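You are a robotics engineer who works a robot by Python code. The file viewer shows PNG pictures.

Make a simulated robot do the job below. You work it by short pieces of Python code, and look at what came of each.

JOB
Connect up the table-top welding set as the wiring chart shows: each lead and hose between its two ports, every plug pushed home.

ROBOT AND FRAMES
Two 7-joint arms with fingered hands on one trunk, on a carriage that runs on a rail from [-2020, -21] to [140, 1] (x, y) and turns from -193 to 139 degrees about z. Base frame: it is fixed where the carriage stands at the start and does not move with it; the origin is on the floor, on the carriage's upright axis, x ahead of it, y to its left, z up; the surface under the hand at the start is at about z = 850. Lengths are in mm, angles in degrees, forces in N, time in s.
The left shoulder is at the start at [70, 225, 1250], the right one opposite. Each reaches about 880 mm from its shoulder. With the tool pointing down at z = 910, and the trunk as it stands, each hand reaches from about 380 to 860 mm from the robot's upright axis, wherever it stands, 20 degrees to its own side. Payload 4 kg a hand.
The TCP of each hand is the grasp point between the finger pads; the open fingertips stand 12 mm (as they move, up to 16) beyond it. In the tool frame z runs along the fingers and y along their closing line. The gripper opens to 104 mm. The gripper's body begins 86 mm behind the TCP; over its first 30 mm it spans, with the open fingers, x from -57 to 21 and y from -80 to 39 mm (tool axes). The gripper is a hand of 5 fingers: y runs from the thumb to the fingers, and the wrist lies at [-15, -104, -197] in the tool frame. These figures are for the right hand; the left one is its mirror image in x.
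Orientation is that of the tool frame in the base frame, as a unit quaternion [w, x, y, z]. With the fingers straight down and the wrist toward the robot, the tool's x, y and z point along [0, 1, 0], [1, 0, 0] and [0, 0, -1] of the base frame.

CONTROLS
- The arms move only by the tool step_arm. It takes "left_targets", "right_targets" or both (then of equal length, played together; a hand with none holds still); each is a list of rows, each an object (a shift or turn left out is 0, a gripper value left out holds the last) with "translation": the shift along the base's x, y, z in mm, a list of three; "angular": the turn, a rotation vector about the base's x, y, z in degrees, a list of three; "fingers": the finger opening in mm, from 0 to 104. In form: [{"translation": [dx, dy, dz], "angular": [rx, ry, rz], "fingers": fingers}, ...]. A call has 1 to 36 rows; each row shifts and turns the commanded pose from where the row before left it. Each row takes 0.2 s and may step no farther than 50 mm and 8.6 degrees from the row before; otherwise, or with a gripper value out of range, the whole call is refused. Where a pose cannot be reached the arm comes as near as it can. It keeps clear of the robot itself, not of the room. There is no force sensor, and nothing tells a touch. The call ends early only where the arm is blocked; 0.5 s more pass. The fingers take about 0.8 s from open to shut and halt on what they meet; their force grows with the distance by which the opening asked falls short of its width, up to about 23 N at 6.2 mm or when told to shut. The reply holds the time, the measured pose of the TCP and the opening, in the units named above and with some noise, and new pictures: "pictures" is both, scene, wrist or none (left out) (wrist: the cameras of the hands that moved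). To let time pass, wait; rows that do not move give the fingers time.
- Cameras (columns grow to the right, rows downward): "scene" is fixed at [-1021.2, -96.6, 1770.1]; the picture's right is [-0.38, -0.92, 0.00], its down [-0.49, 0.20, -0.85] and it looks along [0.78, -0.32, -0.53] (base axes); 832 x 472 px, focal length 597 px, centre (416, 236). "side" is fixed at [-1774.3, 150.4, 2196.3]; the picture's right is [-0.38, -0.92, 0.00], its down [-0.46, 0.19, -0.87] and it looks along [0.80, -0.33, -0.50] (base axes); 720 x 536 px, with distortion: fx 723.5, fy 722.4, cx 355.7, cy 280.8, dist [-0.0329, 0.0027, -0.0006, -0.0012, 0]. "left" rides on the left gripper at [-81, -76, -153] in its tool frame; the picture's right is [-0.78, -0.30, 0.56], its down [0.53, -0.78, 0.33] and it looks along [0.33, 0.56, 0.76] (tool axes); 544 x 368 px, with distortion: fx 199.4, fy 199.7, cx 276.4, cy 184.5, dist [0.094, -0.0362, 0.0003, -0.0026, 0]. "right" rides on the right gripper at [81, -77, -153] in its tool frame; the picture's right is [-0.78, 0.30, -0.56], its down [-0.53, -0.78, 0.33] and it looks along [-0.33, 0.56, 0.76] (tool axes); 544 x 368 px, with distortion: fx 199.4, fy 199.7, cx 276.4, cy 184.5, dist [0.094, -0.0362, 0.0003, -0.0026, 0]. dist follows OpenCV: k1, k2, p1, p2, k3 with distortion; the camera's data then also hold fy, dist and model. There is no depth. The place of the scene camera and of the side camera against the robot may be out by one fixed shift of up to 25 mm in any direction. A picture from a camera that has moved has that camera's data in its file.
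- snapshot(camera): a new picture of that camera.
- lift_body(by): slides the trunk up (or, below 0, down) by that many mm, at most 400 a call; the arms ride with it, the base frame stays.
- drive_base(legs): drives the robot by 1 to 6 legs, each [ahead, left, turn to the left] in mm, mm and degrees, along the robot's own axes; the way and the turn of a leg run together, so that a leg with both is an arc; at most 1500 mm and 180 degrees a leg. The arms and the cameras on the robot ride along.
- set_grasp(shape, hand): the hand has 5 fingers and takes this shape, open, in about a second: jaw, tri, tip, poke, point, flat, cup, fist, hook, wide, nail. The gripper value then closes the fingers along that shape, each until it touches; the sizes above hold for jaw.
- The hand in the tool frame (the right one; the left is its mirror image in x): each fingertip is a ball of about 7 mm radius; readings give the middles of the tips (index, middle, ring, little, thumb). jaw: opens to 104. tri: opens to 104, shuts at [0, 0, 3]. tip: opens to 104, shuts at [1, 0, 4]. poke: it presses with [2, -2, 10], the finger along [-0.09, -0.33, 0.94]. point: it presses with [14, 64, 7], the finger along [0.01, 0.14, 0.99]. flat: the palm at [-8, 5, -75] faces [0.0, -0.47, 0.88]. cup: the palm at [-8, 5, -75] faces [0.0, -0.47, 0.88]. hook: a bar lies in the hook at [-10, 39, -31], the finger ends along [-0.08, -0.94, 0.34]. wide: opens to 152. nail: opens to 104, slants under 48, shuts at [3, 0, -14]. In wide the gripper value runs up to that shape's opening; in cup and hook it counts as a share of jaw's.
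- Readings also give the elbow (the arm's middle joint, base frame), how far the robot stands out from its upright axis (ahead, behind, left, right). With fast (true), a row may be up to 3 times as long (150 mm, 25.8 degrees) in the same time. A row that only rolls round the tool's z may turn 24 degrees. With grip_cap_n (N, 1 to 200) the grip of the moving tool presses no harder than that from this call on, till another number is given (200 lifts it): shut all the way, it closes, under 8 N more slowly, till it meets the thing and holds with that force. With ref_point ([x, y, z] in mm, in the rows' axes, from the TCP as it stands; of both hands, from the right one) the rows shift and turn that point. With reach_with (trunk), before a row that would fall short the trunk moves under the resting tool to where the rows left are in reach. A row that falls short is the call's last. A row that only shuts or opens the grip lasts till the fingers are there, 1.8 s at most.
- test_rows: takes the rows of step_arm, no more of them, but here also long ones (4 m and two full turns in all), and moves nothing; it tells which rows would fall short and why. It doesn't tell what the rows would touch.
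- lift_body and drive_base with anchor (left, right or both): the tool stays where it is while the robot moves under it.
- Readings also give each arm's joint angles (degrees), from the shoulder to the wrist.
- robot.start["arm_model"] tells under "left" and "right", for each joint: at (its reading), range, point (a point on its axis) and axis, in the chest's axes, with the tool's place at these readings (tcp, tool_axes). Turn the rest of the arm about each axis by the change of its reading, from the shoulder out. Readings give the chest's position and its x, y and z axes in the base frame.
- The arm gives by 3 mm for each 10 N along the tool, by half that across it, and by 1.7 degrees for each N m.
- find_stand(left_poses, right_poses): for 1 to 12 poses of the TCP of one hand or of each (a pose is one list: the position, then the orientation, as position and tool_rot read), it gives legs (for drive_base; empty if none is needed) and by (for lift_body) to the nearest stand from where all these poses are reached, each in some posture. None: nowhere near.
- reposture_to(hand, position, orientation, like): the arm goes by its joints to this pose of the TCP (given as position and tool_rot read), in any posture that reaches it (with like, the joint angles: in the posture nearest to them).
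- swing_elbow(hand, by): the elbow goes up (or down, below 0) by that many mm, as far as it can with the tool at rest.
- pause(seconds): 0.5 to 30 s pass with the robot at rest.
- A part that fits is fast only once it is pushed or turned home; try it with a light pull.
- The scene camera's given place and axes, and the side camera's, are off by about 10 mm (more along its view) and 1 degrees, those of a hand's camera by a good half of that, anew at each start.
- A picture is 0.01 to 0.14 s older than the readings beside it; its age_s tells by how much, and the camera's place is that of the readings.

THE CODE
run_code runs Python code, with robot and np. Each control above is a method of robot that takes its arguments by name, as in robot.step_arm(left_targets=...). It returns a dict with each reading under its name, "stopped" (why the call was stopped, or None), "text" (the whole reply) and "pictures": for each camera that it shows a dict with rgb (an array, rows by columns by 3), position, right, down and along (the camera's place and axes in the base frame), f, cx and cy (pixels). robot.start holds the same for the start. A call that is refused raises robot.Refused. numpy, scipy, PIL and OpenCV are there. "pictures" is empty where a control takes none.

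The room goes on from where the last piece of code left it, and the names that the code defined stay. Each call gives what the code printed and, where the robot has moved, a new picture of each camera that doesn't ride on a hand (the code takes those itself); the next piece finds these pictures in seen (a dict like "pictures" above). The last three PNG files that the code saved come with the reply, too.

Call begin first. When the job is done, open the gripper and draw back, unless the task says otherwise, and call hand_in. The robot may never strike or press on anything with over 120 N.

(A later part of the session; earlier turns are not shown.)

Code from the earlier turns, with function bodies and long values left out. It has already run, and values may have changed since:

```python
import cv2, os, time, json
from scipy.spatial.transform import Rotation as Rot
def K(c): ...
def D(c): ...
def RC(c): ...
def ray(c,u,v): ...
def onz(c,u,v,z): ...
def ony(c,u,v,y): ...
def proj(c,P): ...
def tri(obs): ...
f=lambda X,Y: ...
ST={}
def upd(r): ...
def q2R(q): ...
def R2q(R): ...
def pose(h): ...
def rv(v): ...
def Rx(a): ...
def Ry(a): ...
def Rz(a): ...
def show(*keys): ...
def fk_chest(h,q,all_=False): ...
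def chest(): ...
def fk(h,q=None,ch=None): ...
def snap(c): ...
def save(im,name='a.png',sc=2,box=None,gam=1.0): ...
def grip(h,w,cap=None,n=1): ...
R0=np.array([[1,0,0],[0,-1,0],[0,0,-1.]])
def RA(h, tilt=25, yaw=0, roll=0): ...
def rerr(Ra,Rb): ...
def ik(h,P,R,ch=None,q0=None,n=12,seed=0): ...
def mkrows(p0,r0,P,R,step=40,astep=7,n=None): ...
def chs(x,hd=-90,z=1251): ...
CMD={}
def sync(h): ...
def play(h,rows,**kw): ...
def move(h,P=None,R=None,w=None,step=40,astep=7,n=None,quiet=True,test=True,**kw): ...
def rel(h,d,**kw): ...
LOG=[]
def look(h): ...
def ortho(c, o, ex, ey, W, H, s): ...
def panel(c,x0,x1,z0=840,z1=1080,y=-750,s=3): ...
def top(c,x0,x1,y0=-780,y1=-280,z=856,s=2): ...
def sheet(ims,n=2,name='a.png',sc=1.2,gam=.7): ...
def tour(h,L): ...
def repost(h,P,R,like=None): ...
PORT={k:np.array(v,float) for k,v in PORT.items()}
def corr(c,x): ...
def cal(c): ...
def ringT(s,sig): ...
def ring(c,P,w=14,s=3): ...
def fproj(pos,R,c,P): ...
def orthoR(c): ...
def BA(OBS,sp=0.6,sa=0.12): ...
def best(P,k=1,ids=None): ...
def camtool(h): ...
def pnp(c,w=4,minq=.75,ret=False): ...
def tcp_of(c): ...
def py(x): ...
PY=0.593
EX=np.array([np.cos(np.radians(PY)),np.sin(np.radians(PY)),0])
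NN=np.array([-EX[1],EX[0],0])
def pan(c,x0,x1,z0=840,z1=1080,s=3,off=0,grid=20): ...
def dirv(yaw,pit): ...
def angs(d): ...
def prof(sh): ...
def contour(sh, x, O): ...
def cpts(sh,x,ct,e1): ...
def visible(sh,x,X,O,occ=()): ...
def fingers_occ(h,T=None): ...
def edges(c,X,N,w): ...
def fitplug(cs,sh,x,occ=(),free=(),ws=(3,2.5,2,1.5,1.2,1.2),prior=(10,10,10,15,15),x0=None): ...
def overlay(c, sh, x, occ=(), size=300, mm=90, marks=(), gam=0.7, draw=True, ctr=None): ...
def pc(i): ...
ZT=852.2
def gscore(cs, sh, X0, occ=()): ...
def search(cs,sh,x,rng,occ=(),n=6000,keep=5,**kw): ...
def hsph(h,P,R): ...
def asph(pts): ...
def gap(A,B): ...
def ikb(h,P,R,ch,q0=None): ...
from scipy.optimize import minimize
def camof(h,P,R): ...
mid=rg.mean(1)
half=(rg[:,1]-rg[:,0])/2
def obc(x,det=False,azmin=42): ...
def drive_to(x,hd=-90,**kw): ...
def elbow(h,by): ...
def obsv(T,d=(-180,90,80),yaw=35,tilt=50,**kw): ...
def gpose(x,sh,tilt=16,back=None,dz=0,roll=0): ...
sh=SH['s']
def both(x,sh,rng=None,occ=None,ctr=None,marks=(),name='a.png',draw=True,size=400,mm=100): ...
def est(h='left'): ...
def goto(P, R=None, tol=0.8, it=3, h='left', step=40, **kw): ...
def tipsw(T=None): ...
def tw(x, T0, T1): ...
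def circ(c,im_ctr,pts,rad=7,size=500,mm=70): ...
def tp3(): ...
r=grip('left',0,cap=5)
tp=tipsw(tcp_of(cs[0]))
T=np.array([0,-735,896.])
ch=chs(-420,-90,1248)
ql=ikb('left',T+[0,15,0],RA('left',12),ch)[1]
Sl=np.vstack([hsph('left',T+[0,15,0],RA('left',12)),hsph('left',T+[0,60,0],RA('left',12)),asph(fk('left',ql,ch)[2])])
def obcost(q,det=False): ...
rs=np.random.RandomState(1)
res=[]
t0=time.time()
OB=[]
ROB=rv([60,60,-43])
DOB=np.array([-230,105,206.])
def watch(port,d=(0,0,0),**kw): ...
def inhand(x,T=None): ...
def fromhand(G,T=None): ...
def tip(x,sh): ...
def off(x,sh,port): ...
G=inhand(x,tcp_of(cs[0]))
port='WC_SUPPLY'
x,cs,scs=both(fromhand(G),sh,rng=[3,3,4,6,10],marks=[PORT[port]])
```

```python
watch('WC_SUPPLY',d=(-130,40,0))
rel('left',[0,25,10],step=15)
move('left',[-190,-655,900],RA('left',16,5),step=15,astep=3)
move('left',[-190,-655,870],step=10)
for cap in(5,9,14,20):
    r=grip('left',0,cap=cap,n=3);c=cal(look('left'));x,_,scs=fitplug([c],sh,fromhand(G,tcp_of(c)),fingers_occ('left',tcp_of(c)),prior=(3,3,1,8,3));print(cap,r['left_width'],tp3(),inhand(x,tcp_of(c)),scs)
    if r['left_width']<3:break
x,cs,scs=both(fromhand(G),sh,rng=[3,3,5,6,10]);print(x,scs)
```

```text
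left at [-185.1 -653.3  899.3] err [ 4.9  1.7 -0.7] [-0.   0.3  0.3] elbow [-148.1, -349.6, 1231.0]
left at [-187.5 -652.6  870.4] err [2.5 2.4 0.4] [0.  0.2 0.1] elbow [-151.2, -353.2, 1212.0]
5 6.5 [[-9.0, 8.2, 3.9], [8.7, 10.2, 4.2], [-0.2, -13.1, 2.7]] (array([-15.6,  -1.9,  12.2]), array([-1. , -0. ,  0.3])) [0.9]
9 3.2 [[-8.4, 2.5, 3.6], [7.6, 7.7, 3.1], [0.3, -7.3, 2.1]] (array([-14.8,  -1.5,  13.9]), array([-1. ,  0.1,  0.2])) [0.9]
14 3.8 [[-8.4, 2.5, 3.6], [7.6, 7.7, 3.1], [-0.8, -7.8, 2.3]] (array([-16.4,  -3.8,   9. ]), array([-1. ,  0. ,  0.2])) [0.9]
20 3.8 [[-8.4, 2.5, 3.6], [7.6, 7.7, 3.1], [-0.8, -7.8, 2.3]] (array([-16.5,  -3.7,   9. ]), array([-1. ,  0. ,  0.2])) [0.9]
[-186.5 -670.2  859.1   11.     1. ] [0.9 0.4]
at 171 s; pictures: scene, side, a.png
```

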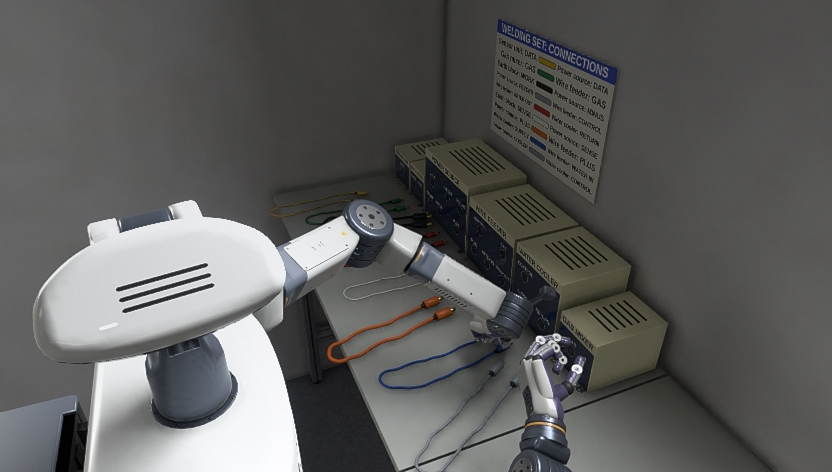

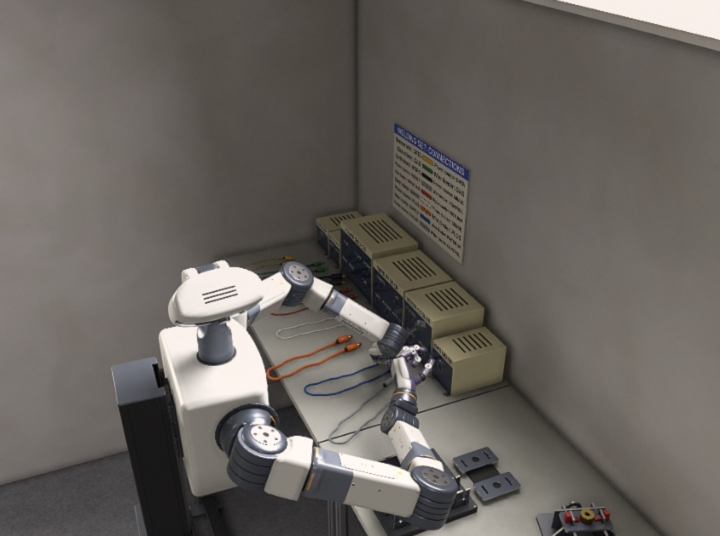

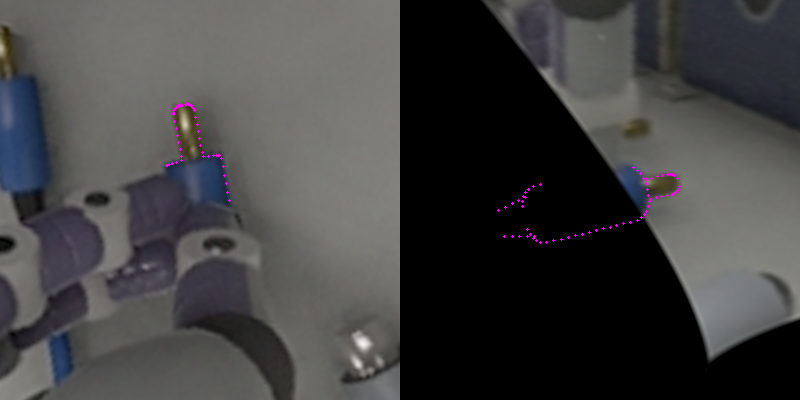

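```python
grip('left',30,cap=200)
rel('left',[0,10,100])
move('left',[-100,-560,1100],Rz(20)@R0)
move('right',[-420,-600,1200],ROB)
cp,cr=camof('right',*CMD['right']);v=cr@np.array([-.75,-.35,1]);v/=np.linalg.norm(v);print(cp,v)
Pl=cp+v*150;yaw=np.degrees(np.arctan2(v[1],v[0]));Rl=Rz(yaw)@Ry(-np.degrees(np.arcsin(v[2])))@R0
print(Pl,yaw,gap(hsph('left',Pl,Rl),hsph('right',*CMD['right'])),Rl[:,0])
print(ik('left',Pl,Rl,q0=np.array(ST['left_joint angles']),n=1))
```

```text
left at [-184.1 -645.8  971.4] err [ 5.9 -0.8  1.4] [-0.1  0.1  0.1] elbow [-126.4, -333.7, 1264.4]
left at [ -96.3 -559.9 1101.2] err [3.7 0.1 1.2] [-0.2 -0.2  0.3] elbow [-21.4, -151.0, 1271.1]
[-506.4 -481.9 1077.7] [ 0.8 -0.6 -0.1]
[-388.6 -574.3 1069.2] -38.107360516320774 -6.86490258742684 [ 0.8 -0.6 -0.1]
[(38, array([ 75.9,  57.3, -69. , 105.6,  81.4, -63.7,  11.4]), array([ -83.5, -282.2, 1207.7]))]
at 177 s; pictures: scene, side
```

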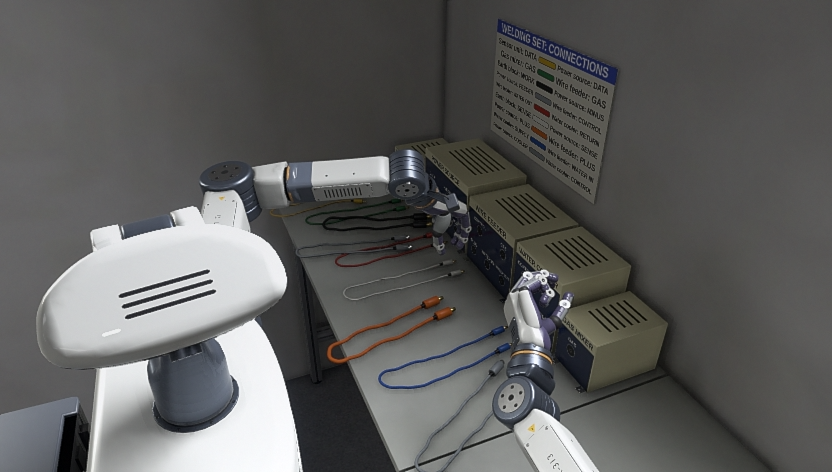

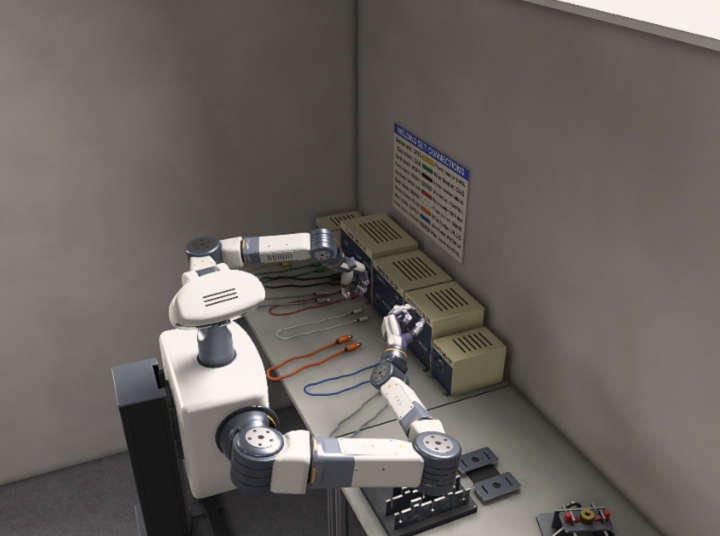

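```python
v=cr@np.array([-.95,-.45,1]);v/=np.linalg.norm(v)
for dist in(190,210,230,260):
    Pl=cp+v*dist;yaw=np.degrees(np.arctan2(v[1],v[0]));Rl=Rz(yaw)@Ry(-np.degrees(np.arcsin(v[2])))@R0
    g=gap(hsph('left',Pl,Rl),hsph('right',*CMD['right']));print(dist,Pl,g)
    if g>40:break
move('left',Pl+[120,0,0],Rl);move('left',Pl,step=25)
def profview(size=480,mm=80):
    cl=cal(look('left'));c=cal(look('right'));p,R=tcp_of(cl);s=size/mm
    o=p+R@np.array([-4,-mm/2,-mm*.7]);im=ortho(c,o,R[:,1],R[:,2],mm+1e-6,mm+1e-6,s);im=(255*(im/255.)**.6).astype(np.uint8)
    for t in np.array(ST['left_fingertips'])[[0,1,4]]: cv2.circle(im,(int((t[1]+mm/2)*s),int((t[2]+mm*.7)*s)),int(7*s),(0,255,255),1)
    cv2.drawMarker(im,(int(mm/2*s),int(mm*.7*s)),(255,255,0),cv2.MARKER_CROSS,12);return im
t=[]
for shp,wl in(('tri',(30,12)),('tip',(12,)),('nail',(40,22,10))):
    upd(robot.set_grasp(shape=shp,hand='left'))
    for w in wl: grip('left',w);t.append(profview());print(shp,w,ST['left_width'],tp3())
sheet(t,3,'a.png',1,gam=1)
```

```text
190 [-358.2 -595.9 1044.5] 12.951350359805687
210 [-342.5 -607.9 1041. ] 20.722656929857465
230 [-326.9 -619.9 1037.5] 32.02205224494496
260 [-303.5 -637.9 1032.2] 53.3297028334361
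tri 30 31.6 [[-7.9, 22.9, 4.1], [9.9, 21.8, 2.6], [0.6, -22.3, 2.8]]
tri 12 12.2 [[-7.6, 8.7, 1.5], [8.8, 6.5, 0.0], [-1.4, -1.2, -2.5]]
tip 12 12.3 [[-1.3, 11.9, 3.5], [9.4, -4.1, -47.0], [-0.1, -13.0, 3.3]]
nail 40 40.5 [[-0.6, 27.6, -14.0], [9.4, -4.1, -47.0], [-2.2, -27.8, -15.1]]
nail 22 21.6 [[-3.2, 16.4, -14.2], [8.8, -4.9, -48.6], [-1.5, -19.2, -15.0]]
nail 10 10.2 [[-3.9, 12.5, -12.9], [9.4, -4.1, -48.0], [-2.7, -13.4, -15.7]]
at 194 s; pictures: scene, side, a.png
```

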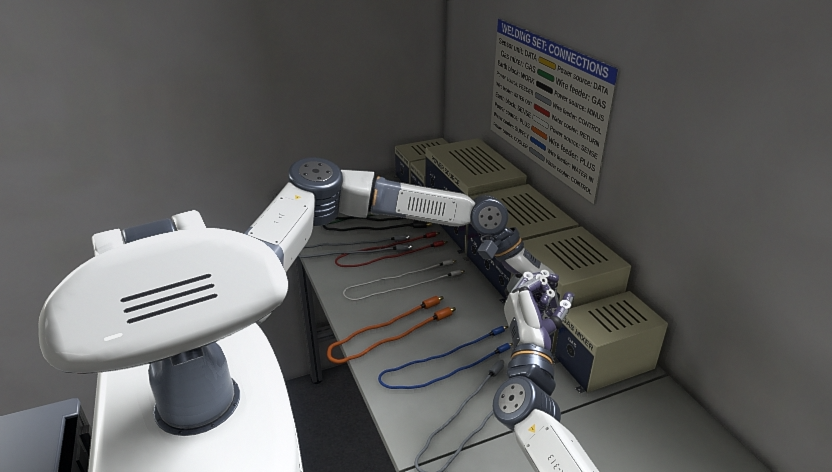

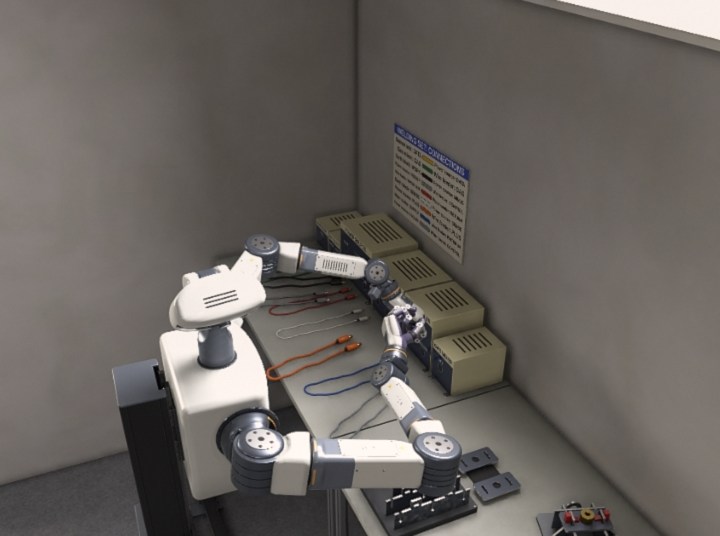

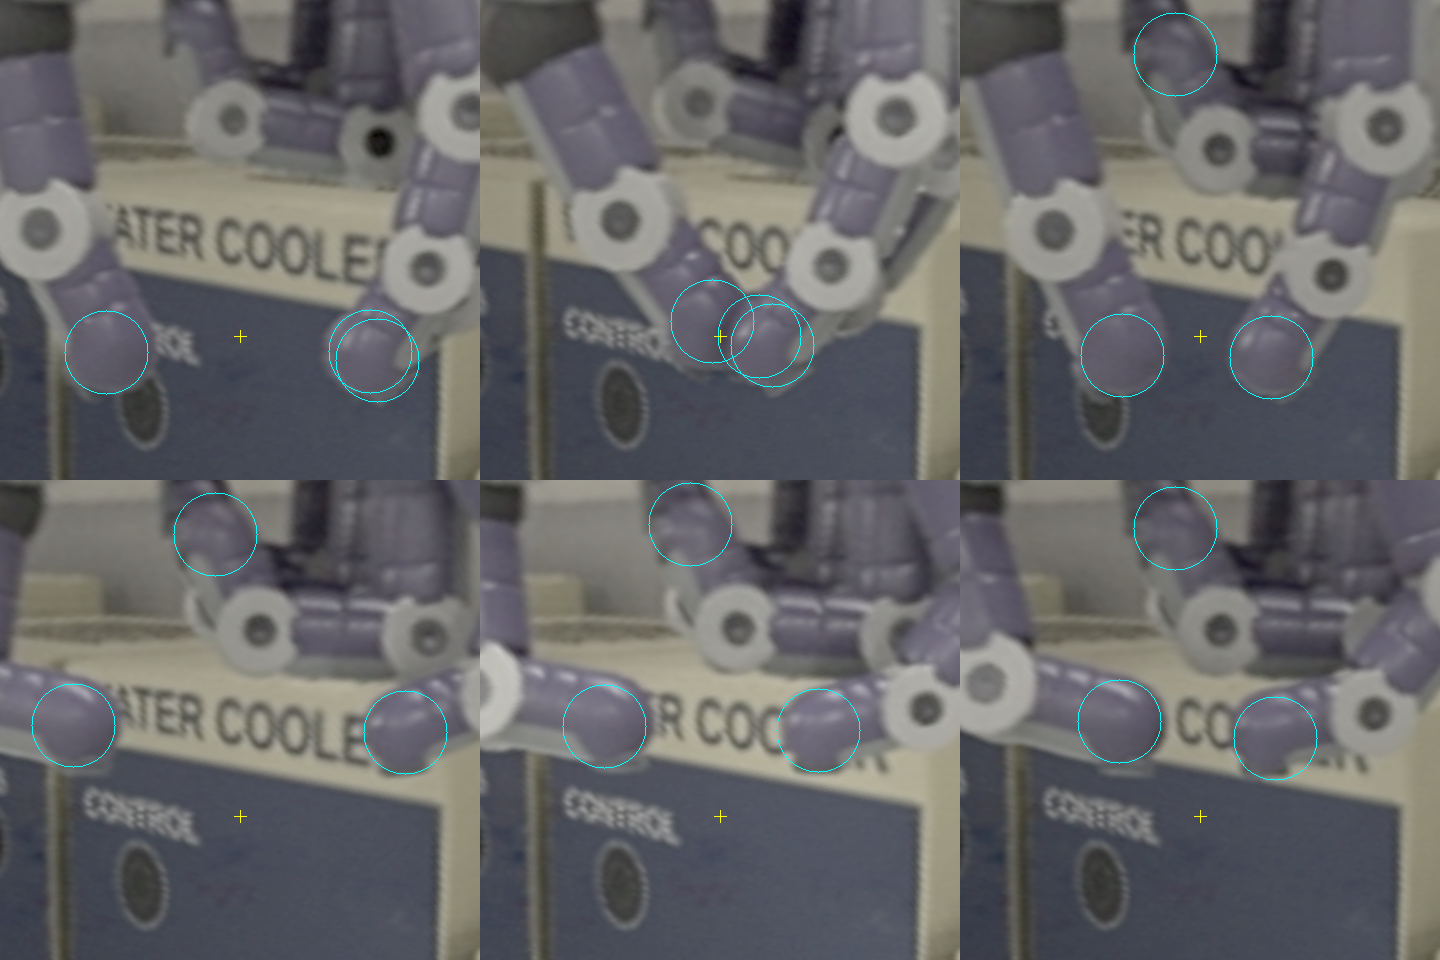

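```python
BOX=[(-366,-249,981),(-237,-59,1041),(-47,181,1041),(193,471,1061),(483,590,961),(602,731,961)]
def boxgap(S):
    g=1e9
    for x0,x1,zt in BOX:
        dx=np.maximum(np.maximum(x0-S[:,0],S[:,0]-x1),0);dy=np.maximum(S[:,1]-py(S[:,0]),0);dz=np.maximum(S[:,2]-zt,0)
        g=min(g,(np.sqrt(dx*dx+dy*dy+dz*dz)-S[:,3]).min())
    return g
CAMS=np.array([[-90,-84,-172,18],[-83,-78,-155,6],[-70,-83,-168,7],[-50,-82,-164,7],[-30,-80,-160,8],[15,-75,-160,36],[15,-104,-197,48],[-4,-42,-75,16],[0,35,-55,14]],float)
def camgap(P,R): return boxgap(np.c_[CAMS[:,:3]@R.T+P,CAMS[:,3]])
def gpose(x,sh,tilt=16,back=None,dz=0,roll=0):
    back=sh[1]-12 if back is None else back
    R=RA('left',tilt,x[3],roll);G=x[:3]-dirv(x[3],x[4])*back
    zb=max(ZT+6.7+(9.2*np.sin(np.radians(tilt)) if ST['left_shape']=='tri' else 0),G[2]-1.5)
    G[2]=zb+dz
    return G-R@np.array([0,0,3.6]),R
def tabfit(x,sh,rng=(6,6,.3,8,.5),c=None):
    c=c or cal(look('left'));x=np.array(x,float);x[2]=ZT+sh[0];x[4]=0
    x,_,sc=search([c],sh,x,rng,fingers_occ('left',tcp_of(c)));return x,c,sc
move('left',Pl+[150,40,30]);move('left',[-150,-620,1000],RA('left',20,11))
upd(robot.set_grasp(shape='tip',hand='left'));grip('left',30)
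xb=np.array([-186.5,-670.2,859.1,11,0]);P,R=gpose(xb,sh,20,back=16);print(P,camgap(P,R))
move('left',P+[0,0,25],R)
watch('WC_SUPPLY',d=(-130,70,-20))
xb,c,sc_=tabfit(xb,sh);print(xb,sc_);P,R=gpose(xb,sh,20,back=16)
print(goto(P+[0,0,4],R,step=10,it=2));rel('left',[0,0,-5.5],step=3,test=False);print(est()-P,tp3())
x,cs,scs=both(xb,sh);print(x,scs)
```

```text
[-189.8 -653.3  862.3] 48.810160084305494
[-188.  -671.1  859.3   11.     0. ] [0.8]
[-0.4  0.8  0.6]
[-0.6  1.6  0.8] [[0.1, 21.7, 3.8], [9.4, -4.1, -48.0], [0.0, -23.1, 3.8]]
[-188.7 -670.6  861.     9.8    2.5] [0.9 0.5]
at 209 s; pictures: scene, side, a.png
```

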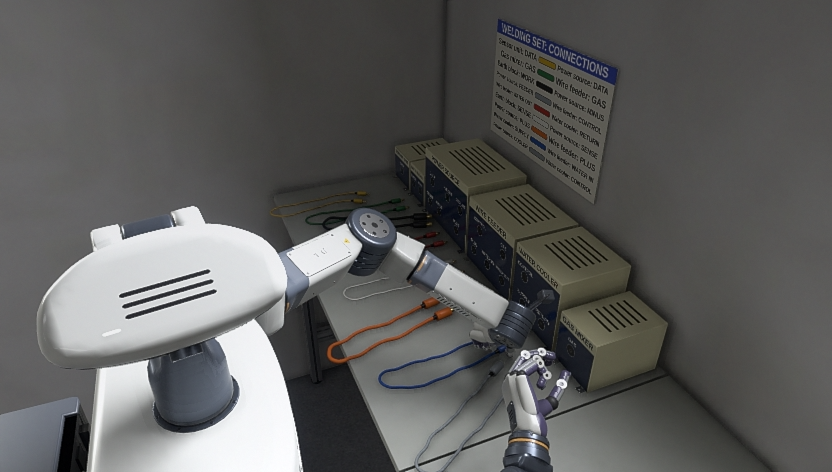

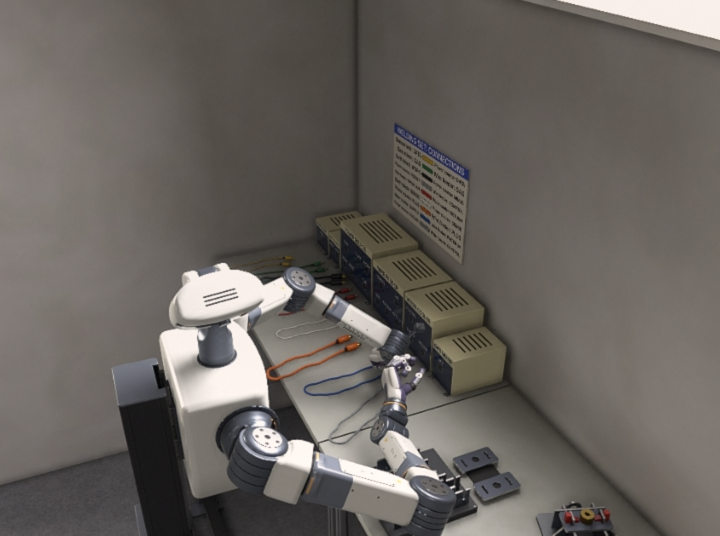

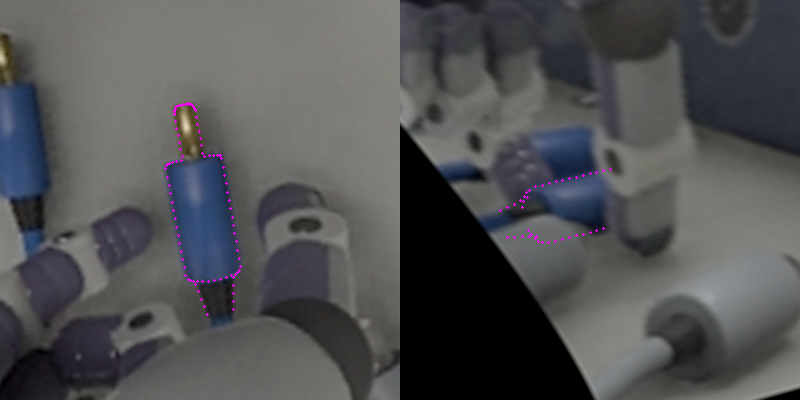

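```python
def own(G,sh,prior=(3,3,3,8,8)):
    c=cal(look('left'));T=tcp_of(c);x,_,scs=fitplug([c],sh,fromhand(G,T),fingers_occ('left',T),prior=prior);return x,c,scs
def pix(x,sh,c): return np.r_[proj(c,tip(x,sh)),proj(c,x[:3])]
G=inhand(xb,tcp_of(cs[0]))
r=grip('left',0,cap=6);print(r['left_width'],tp3(),pose('left')[0])
rel('left',[0,0,10],step=4,test=False);t=[]
for cap in(6,10,15,23):
    r=grip('left',0,cap=cap,n=8);x,c,scs=own(G,sh);print(cap,r['left_width'],tp3(),pix(x,sh,c),scs,ST['t'])
    t.append(overlay(cal(look('right')),sh,x,draw=False,size=350,mm=80))
    if r['left_width']<3:break
sheet(t,4,'a.png',1,gam=1)
```

```text
9.9 [[0.0, 9.8, 4.4], [8.2, -3.2, -50.0], [0.0, -14.6, 2.3]] [-190.9 -653.7  862.7]
left at [-189.3 -654.8  871.5] err [ 3.  -1.6 -0.9] [-0.  -0.1  0.2] elbow [-159.4, -354.0, 1205.0]
6 9.9 [[-0.7, 11.3, 3.3], [8.3, -3.3, -53.8], [-1.2, -15.5, 3.1]] [306.  209.3 291.8 215.1] [0.8] 213.2
10 8.4 [[-0.7, 11.3, 3.3], [9.0, -3.4, -55.4], [-1.2, -15.5, 3.1]] [305.8 208.3 291.7 214.5] [0.8] 214.9
15 9.0 [[-1.1, 9.5, 4.5], [8.9, -1.8, -58.0], [-1.2, -15.5, 3.1]] [306.2 209.7 291.9 215.5] [0.8] 216.6
23 8.1 [[-1.1, 9.5, 4.5], [9.2, -2.7, -58.1], [-0.3, -13.2, 2.3]] [305.5 208.6 291.5 214.7] [0.9] 218.3
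at 218 s; pictures: scene, side, a.png
```

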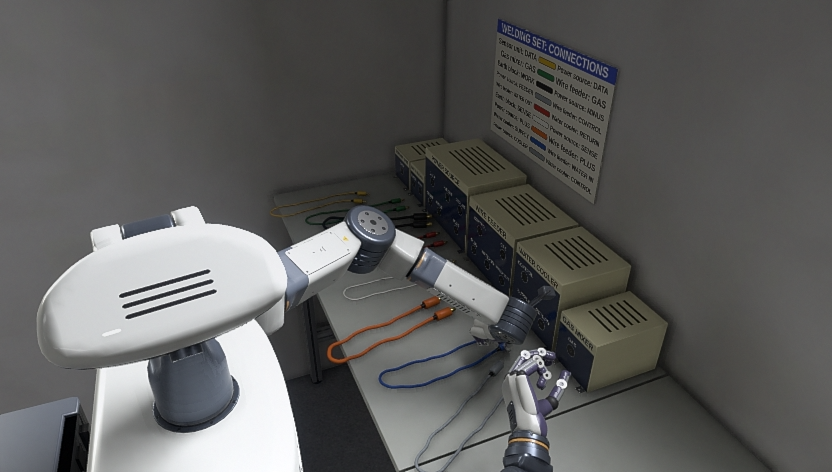

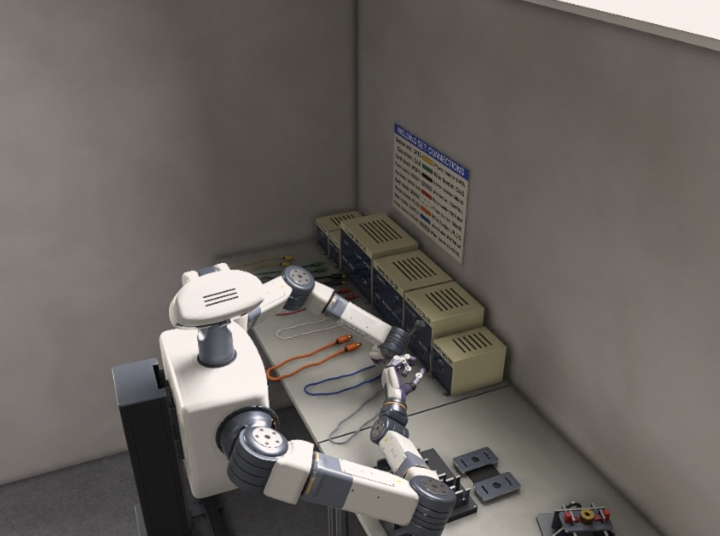

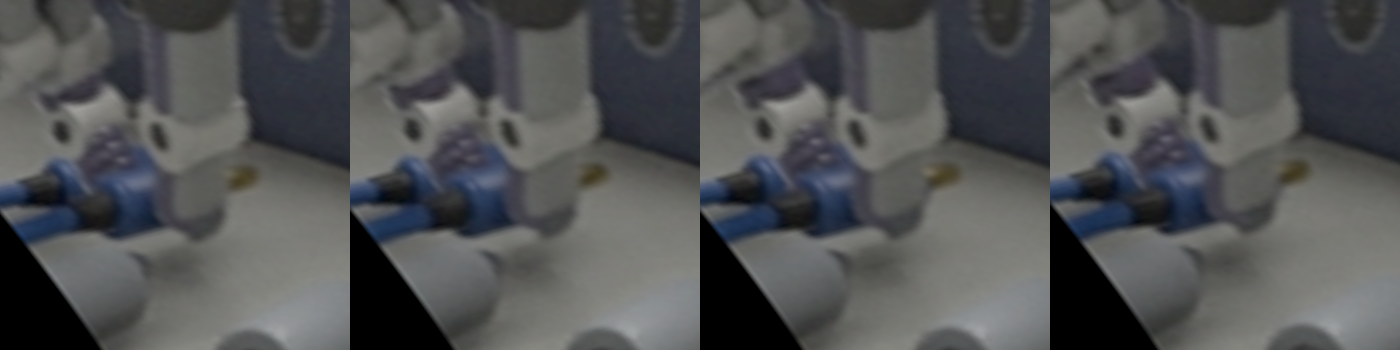

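```python
P0=CMD['left'][0].copy()
r=grip('left',0,cap=16)
rel('left',[0,0,45],step=12)
move('left',None,RA('left',20,0))
x,cs,scs=both(fromhand(G),sh,rng=[3,3,4,8,14]);print(x,scs,ST['left_width']);G=inhand(x,tcp_of(cs[0]));print(G)
upd(robot.pause(seconds=8))
x,cs,scs=both(fromhand(G),sh,rng=[3,3,4,8,14],name='b.png');print(x,scs,ST['left_width'])
```

```text
left at [-189.1 -654.1  916.7] err [ 3.2 -0.9 -0.7] [-0.1 -0.   0. ] elbow [-149.3, -346.1, 1223.8]
[-193.2 -672.9  915.5    0.3    4.6] [0.9 0.8] 7.6
(array([-17.4,  -1.9,   8.8]), array([-1. ,  0. ,  0.3]))
[-192.8 -672.9  915.4    0.6    4.3] [0.9 0.7] 7.6
at 229 s; pictures: scene, side, a.png, b.png
```

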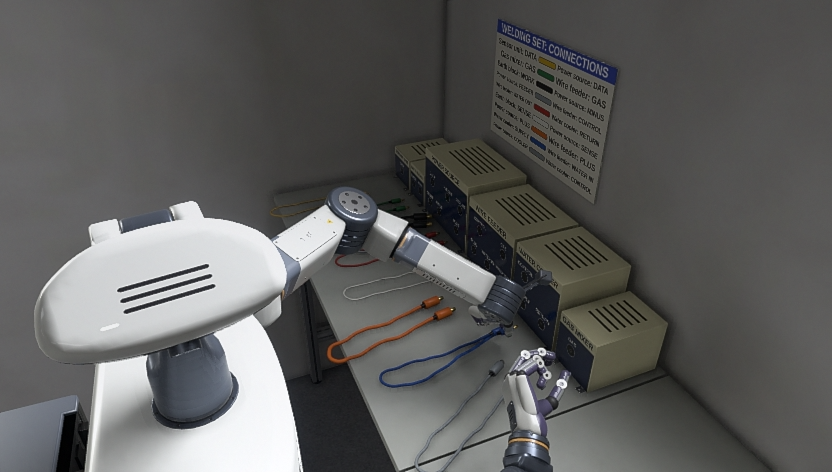

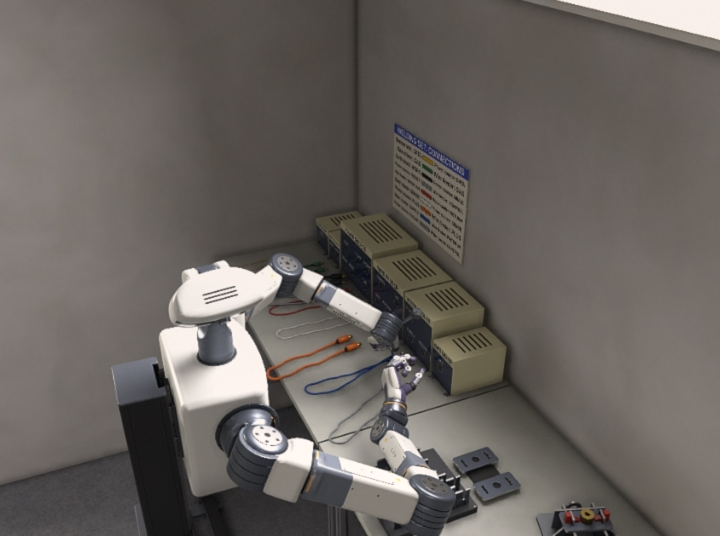

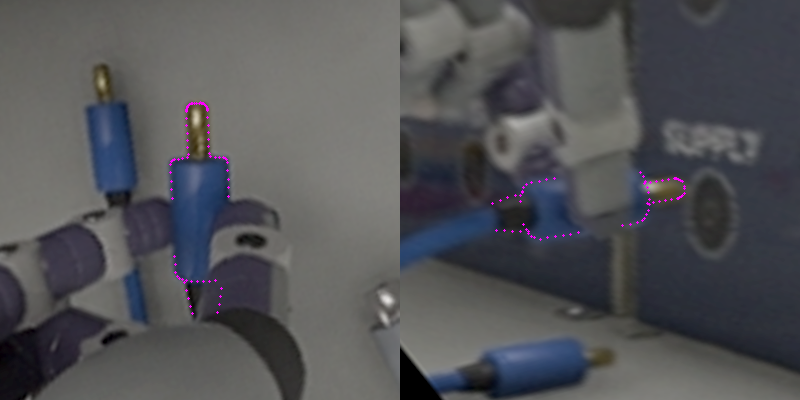

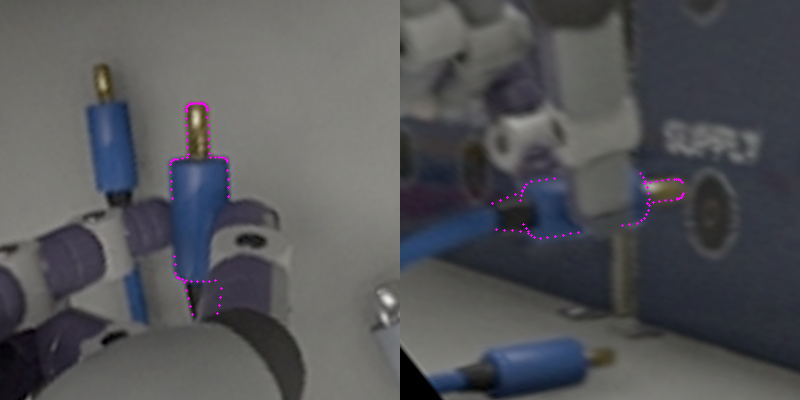

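```python
def putdown(G,sh,F,yaw=0,tilt=20,w=30):
    # lay the held plug with its front face at F (x,y)
    R=RA('left',tilt,yaw);Pt=np.array([F[0],F[1],ZT+sh[0]+.5])-R@G[0];Pt[2]=max(Pt[2],ZT+7.2+3.5)
    move('left',np.r_[Pt[:2],max(Pt[2]+15,min(CMD['left'][0][2],Pt[2]+40))],R,step=20,astep=4);e=est()-CMD['left'][0]
    move('left',Pt-e,step=8);grip('left',w,cap=200);rel('left',[0,0,35],step=12)
def approach(x,sh,tilt=20,back=None,h=22,rng=(6,6,.3,8,.5),roll=0):
    P,R=gpose(x,sh,tilt,back,roll=roll);g=camgap(P,R)
    if g<10: print('camera gap too small',g);return None
    move('left',P+[0,0,h],R,step=25,astep=5)
    x,c,sc_=tabfit(x,sh,rng);print('plug',x,sc_,'gap',round(g));return x,c
def pick(x,sh,tilt=20,back=None,cap=16,lift=12,roll=0):
    P,R=gpose(x,sh,tilt,back,roll=roll)
    goto(P+[0,0,4],R,step=10,it=2);rel('left',[0,0,-5.5 if sh[0]<8 else -4.5],step=3,test=False)
    x,c,sc_=tabfit(x,sh,(2,2,.3,3,.5));G=inhand(x,tcp_of(c))
    grip('left',0,cap=6);w0=ST['left_width']
    rel('left',[0,0,lift],step=4,test=False);grip('left',0,cap=cap,n=3)
    x,c,scs=own(G,sh,(2,2,1.5,6,3));G=inhand(x,tcp_of(c));print('picked: width',w0,ST['left_width'],'G',G,scs)
    return G,x,c
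putdown(G,sh,(-184,-685),yaw=3)
xa=np.array([-134.4,-696.4,859.3,6.5,0]);xa,c=approach(xa,sh,back=18)
G,x,c=pick(xa,sh,back=18)
save(overlay(c,sh,x,size=400,mm=120),'a.png',1)
```

```text
left at [-181.1 -667.7  899.3] err [ 2.8 -1.2 -0.5] [-0.  -0.1  0.1] elbow [-140.7, -343.4, 1218.1]
left at [-131.4 -677.4  883.3] err [ 5.2 -0.1 -1. ] [-0.   0.2  0. ] elbow [-141.9, -342.4, 1208.0]
plug [-132.4 -687.7  859.5    8.7    0. ] [0.8] gap 24
left at [-134.3 -670.   872.7] err [ 3.  -1.2 -0.2] [0.1 0.2 0.1] elbow [-142.4, -340.3, 1200.5]
picked: width 11.9 7.2 G (array([-16.9,  -0. ,   9.2]), array([-0.9,  0. ,  0.3])) [0.4]
at 241 s; pictures: scene, side, a.png
```

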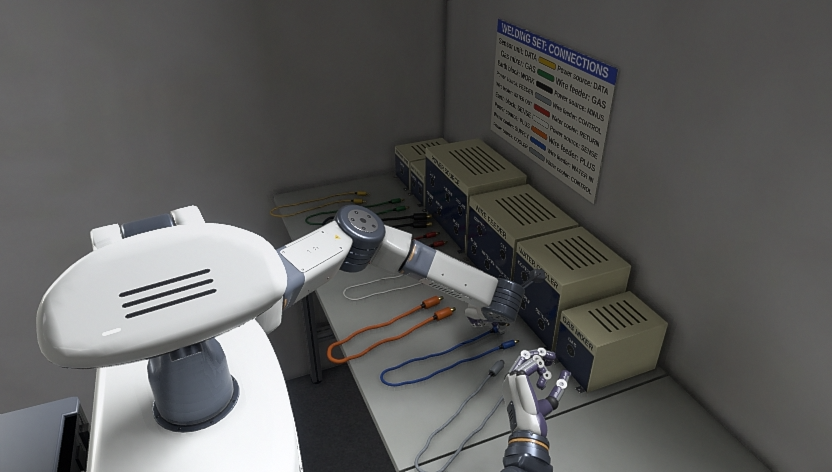

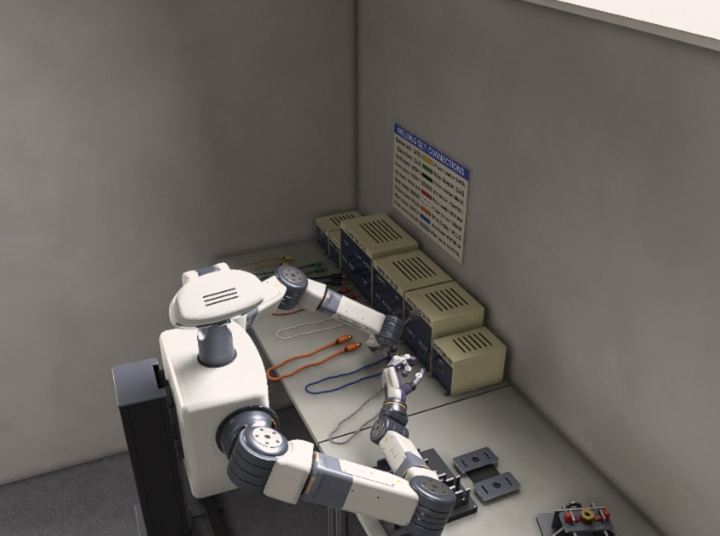

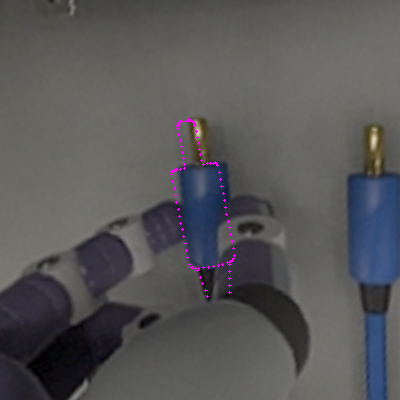

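```python
def own(G,sh,rng=(3.5,3,1.5,7,5)):
    c=cal(look('left'));T=tcp_of(c);x,_,scs=search([c],sh,fromhand(G,T),rng,fingers_occ('left',T),n=3000,keep=3);return x,c,scs
def gpose(x,sh,tilt=16,back=None,dz=0,roll=0):
    back=sh[1]-12 if back is None else back
    R=RA('left',tilt,x[3],roll);G=x[:3]-dirv(x[3],x[4])*back
    G[2]=max(ZT+6.7+(9.2*np.sin(np.radians(tilt)) if ST['left_shape']=='tri' else 0),G[2]-1.5)+dz
    return G-R@np.array([0,-1.3,3.6]),R
x,c,scs=own(G,sh);G=inhand(x,tcp_of(c));print(G,scs)
move('left',[-125,-650,950],RA('left',20,5),step=20)
move('left',[-110,-570,980],RA('left',20,15),step=20)
drive_to(-380)
def stage(port,G,sh,d=15,yaw=0,pit=0,roll=0,Rref=None):
    # hand pose that puts the pin tip d mm before the port, along its axis
    R=CMD['left'][1] if Rref is None else Rref;dw=R@G[1];want=dirv(PY+yaw,pit)
    ax=np.cross(dw,want);R=Rot.from_rotvec(ax/max(np.linalg.norm(ax),1e-9)*np.arcsin(np.linalg.norm(ax))).as_matrix()@R
    return PORT[port]+NN*d-R@(G[0]+G[1]*sh[3]),R
port='WF_IN'
P,R=stage(port,G,sh,20,Rref=RA('left',20,0));print(P,camgap(P-NN*34,R))
move('left',P+[10,70,25],R,step=20,astep=4);move('left',P,step=15)
watch(port,d=(0,0,-10))
x,cs,scs=both(fromhand(G),sh,rng=[3,3,4,6,10],marks=[PORT[port]]);print(x,scs,off(x,sh,port),pnp(LOG[-1],ret=True)[1:],ST['left_width'])
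```

```text
(array([-17.2,  -3.2,   8.3]), array([-1. , -0.1,  0.3])) [0.8]
left at [-121.9 -651.2  949.6] err [ 3.1 -1.2 -0.4] [ 0.1 -0.1  0.1] elbow [-100.2, -311.1, 1243.1]
drive None [-379.2, -1.4, -91.5] [  90.  -571.3  980.7] [-271.  -575.6 1082.8]
[  68.5 -696.2  899.5] 17.979228079469976
[  76.4 -710.1  898.7    8.1    5.1] [0.1 0.5] [11.5 25.2  3.4  7.5  5.1] (4, array([-0.2, -0.4,  1.3, -0. ,  0. , -0. ])) 0.0
at 251 s; pictures: scene, side, a.png
```

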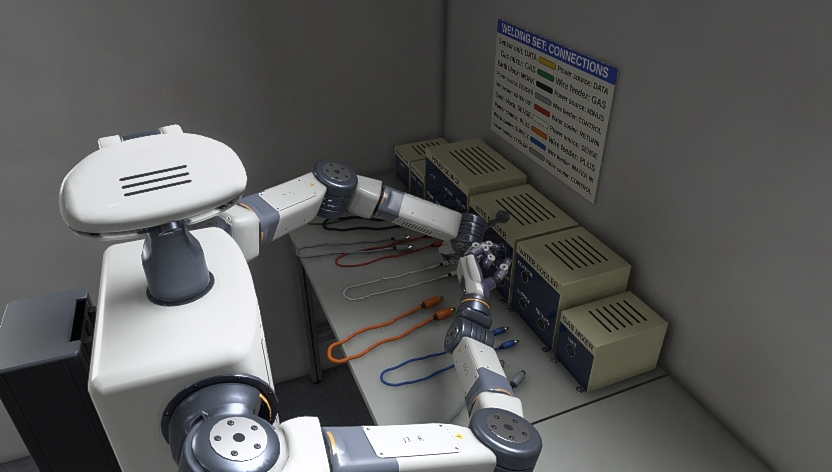

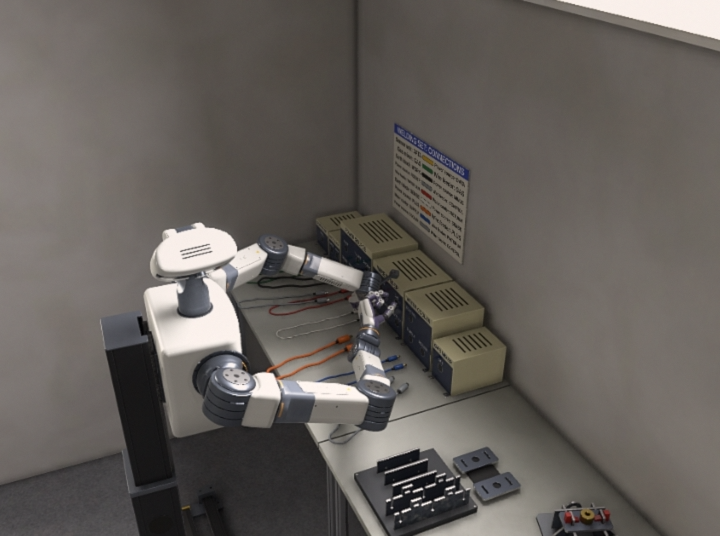

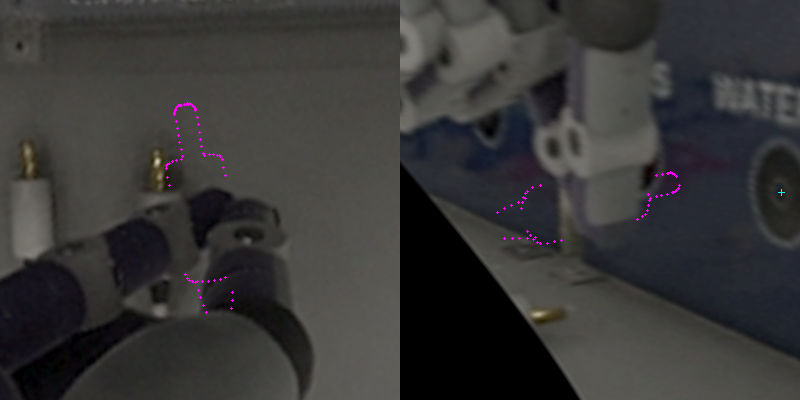

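```python
for c in LOG[-14:]:
    if c['hand']=='left':
        p,R=tcp_of(cal(c));print(c['id'],'cam',p,'read',c['tcp'][0],'cmd',c['cmd'][0],np.array(c['tips'])[[0,4]].tolist())
grip('left',30,cap=200)
watch('WC_SUPPLY',d=(-130,70,0))
move('left',[40,-640,960],step=30)
move('left',[-130,-670,915],RA('left',20,5))
c=look('left');sheet([top(cal(c),-230,-60,-770,-600,859,3),overlay(cal(look('right')),sh,xa,draw=False,size=510,mm=150)],2,'a.png',1,gam=.8)
```

```text
90 cam [-189.7 -653.2  872.2] read [-189.2 -654.8  871.2] cmd [-192.3 -653.2  872.4] [[-1.1, 9.5, 4.5], [-1.2, -15.5, 3.1]]
92 cam [-189.7 -653.2  872.2] read [-189.2 -654.8  871.2] cmd [-192.3 -653.2  872.4] [[-1.1, 9.5, 4.5], [-0.3, -13.2, 2.3]]
94 cam [-191.3 -652.7  917.6] read [-190.9 -653.9  918.4] cmd [-192.3 -653.2  917.4] [[-1.1, 9.5, 4.5], [-0.3, -13.2, 2.3]]
96 cam [-191.  -652.7  917.5] read [-190.7 -653.9  918.3] cmd [-192.3 -653.2  917.4] [[-1.1, 9.5, 4.5], [-0.3, -13.2, 2.3]]
98 cam [-133.5 -676.5  884.4] read [-131.4 -677.4  883.3] cmd [-136.6 -677.3  884.3] [[0.0, 21.7, 3.7], [-1.1, -22.6, 3.1]]
99 cam [-136.6 -668.6  862.5] read [-135.1 -670.1  862.4] cmd [-137.3 -668.8  860.9] [[0.0, 21.7, 3.7], [-1.1, -22.6, 3.1]]
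100 cam [-134.  -668.9  872.5] read [-134.1 -670.1  872.5] cmd [-137.3 -668.8  872.9] [[-1.1, 10.3, 3.9], [0.4, -13.6, 2.7]]
101 cam [-134.  -668.9  872.5] read [-134.1 -670.1  872.5] cmd [-137.3 -668.8  872.9] [[-1.1, 10.3, 3.9], [0.4, -13.6, 2.7]]
102 cam [  68.5 -693.5  898.1] read [  70.5 -695.6  899.1] cmd [  68.5 -696.2  899.5] [[-1.9, 3.1, 4.3], [2.3, -6.3, 2.1]]
at 257 s; pictures: scene, side, a.png
```

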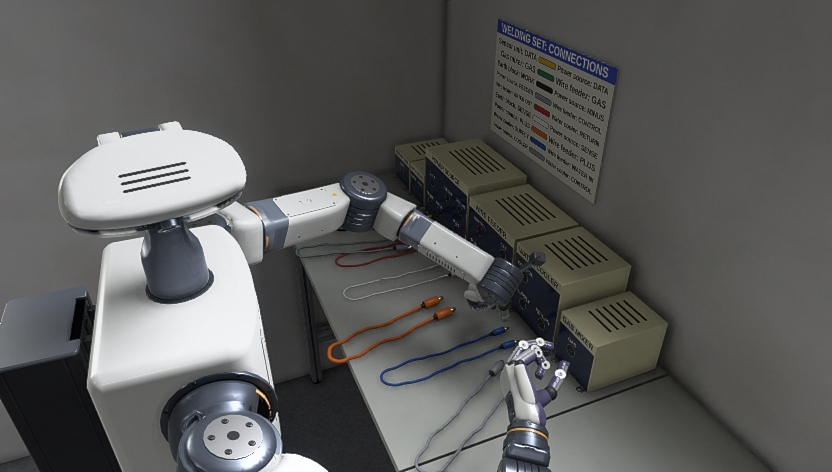

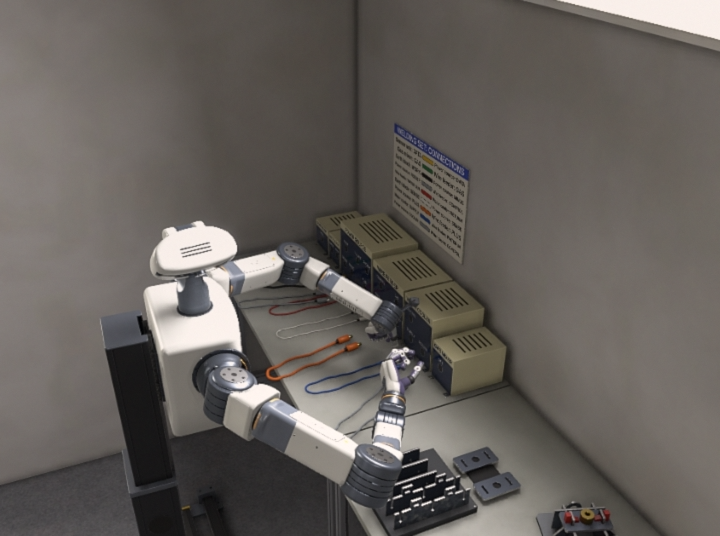

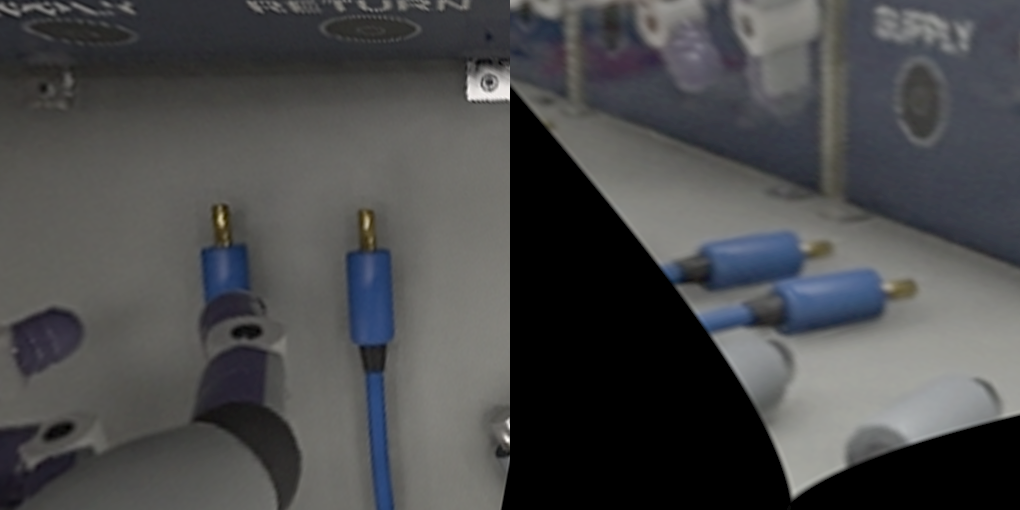

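```python
upd(robot.set_grasp(shape='nail',hand='left'));grip('left',26);print(tp3())
def npose(x,sh,tilt=12,back=16):
    R=RA('left',tilt,x[3]);G=x[:3]-dirv(x[3],0)*back;G[2]=ZT+8.5
    return G-R@np.array([-2.5,-1,-14.5]),R
def fingers_occ(h,T=None):
    p,R=T or pose(h);tp=np.array(ST[h+'_fingertips']);o=[];shp=ST[h+'_shape']
    for i in([0,4] if shp in('tip','nail') else [0,1,4]):
        sg=-1 if i==4 else 1
        if shp=='nail': pts=[(0,0),(6,-1),(12,-2),(20,-4),(22,-14),(22,-24)]
        else: pts=[(0,0),(3,-5),(6,-10),(10,-17),(13,-25),(16,-33)]
        for k,(a,b) in enumerate(pts): o.append((p+R@(tp[i]+[0,sg*a,b]),(8.3 if i==4 else 7.3)+(2.5 if k>2 else 0)))
    return o
xa=np.array([-134.5,-688,859.3,4,0]);P,R=npose(xa,sh);print(P,camgap(P,R))
move('left',P+[0,0,22],R,step=20);xa,c,sc_=tabfit(xa,sh);print(xa,sc_)
P,R=npose(xa,sh);print(goto(P+[0,0,5],R,step=10,it=2))
for i in range(4):
    rel('left',[0,0,-2],test=False);print(CMD['left'][0]-P,est()-P,tp3())
x,cs,scs=both(xa,sh);print(x,scs)
```

```text
[[-1.5, 19.1, -14.4], [9.1, -3.4, -46.8], [-2.3, -20.9, -15.5]]
[-134.6 -672.5  846. ] 3.4305671056017673
[-135.4 -688.   860.9    5.2   -0. ] [0.9]
left at [-133.9 -674.3  853. ] err [ 2.4 -1.4  2.2] [0.1 0.4 0.1] elbow [-62.7, -399.0, 1173.0]
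left at [-134.4 -674.2  853. ] err [ 2.7 -1.5  3. ] [0.  0.5 0.1] elbow [-64.1, -393.1, 1168.1]
[ 0.4 -0.1  1.1]
left at [-134.4 -674.3  853.1] err [ 2.7 -1.6  5.1] [0.1 0.6 0.2] elbow [-64.1, -393.1, 1168.1]
[-1.4 -0.2  2. ] [ 0.9 -0.6  6.4] [[-2.0, 19.8, -14.0], [9.1, -3.4, -46.8], [-2.7, -21.8, -14.4]]
left at [-134.  -674.4  852.5] err [ 3.1 -1.7  6.5] [0.1 0.7 0.2] elbow [-64.1, -393.1, 1168.1]
[-1.4 -0.2  0. ] [ 1.  -0.6  5.9] [[-2.0, 19.8, -14.0], [9.1, -3.4, -46.8], [-1.3, -20.0, -15.4]]
left at [-134.6 -673.4  851.3] err [ 2.5 -0.7  7.3] [-0.1  0.8  0.4] elbow [-61.4, -397.2, 1170.9]
[-1.4 -0.2 -2. ] [ 1.1 -0.4  5.1] [[-2.0, 19.8, -14.0], [9.1, -3.4, -46.8], [-1.3, -20.0, -15.4]]
left at [-134.3 -673.2  851.1] err [ 2.8 -0.5  9.1] [-0.2  0.9  0.3] elbow [-61.4, -397.2, 1170.9]
[-1.4 -0.2 -4. ] [ 1.3 -0.2  4.9] [[-2.0, 19.8, -14.0], [9.1, -3.4, -46.8], [-2.6, -20.9, -14.9]]
[-135.8 -689.4  860.2    4.4    1.6] [0.8 0.8]
at 267 s; pictures: scene, side, a.png
```

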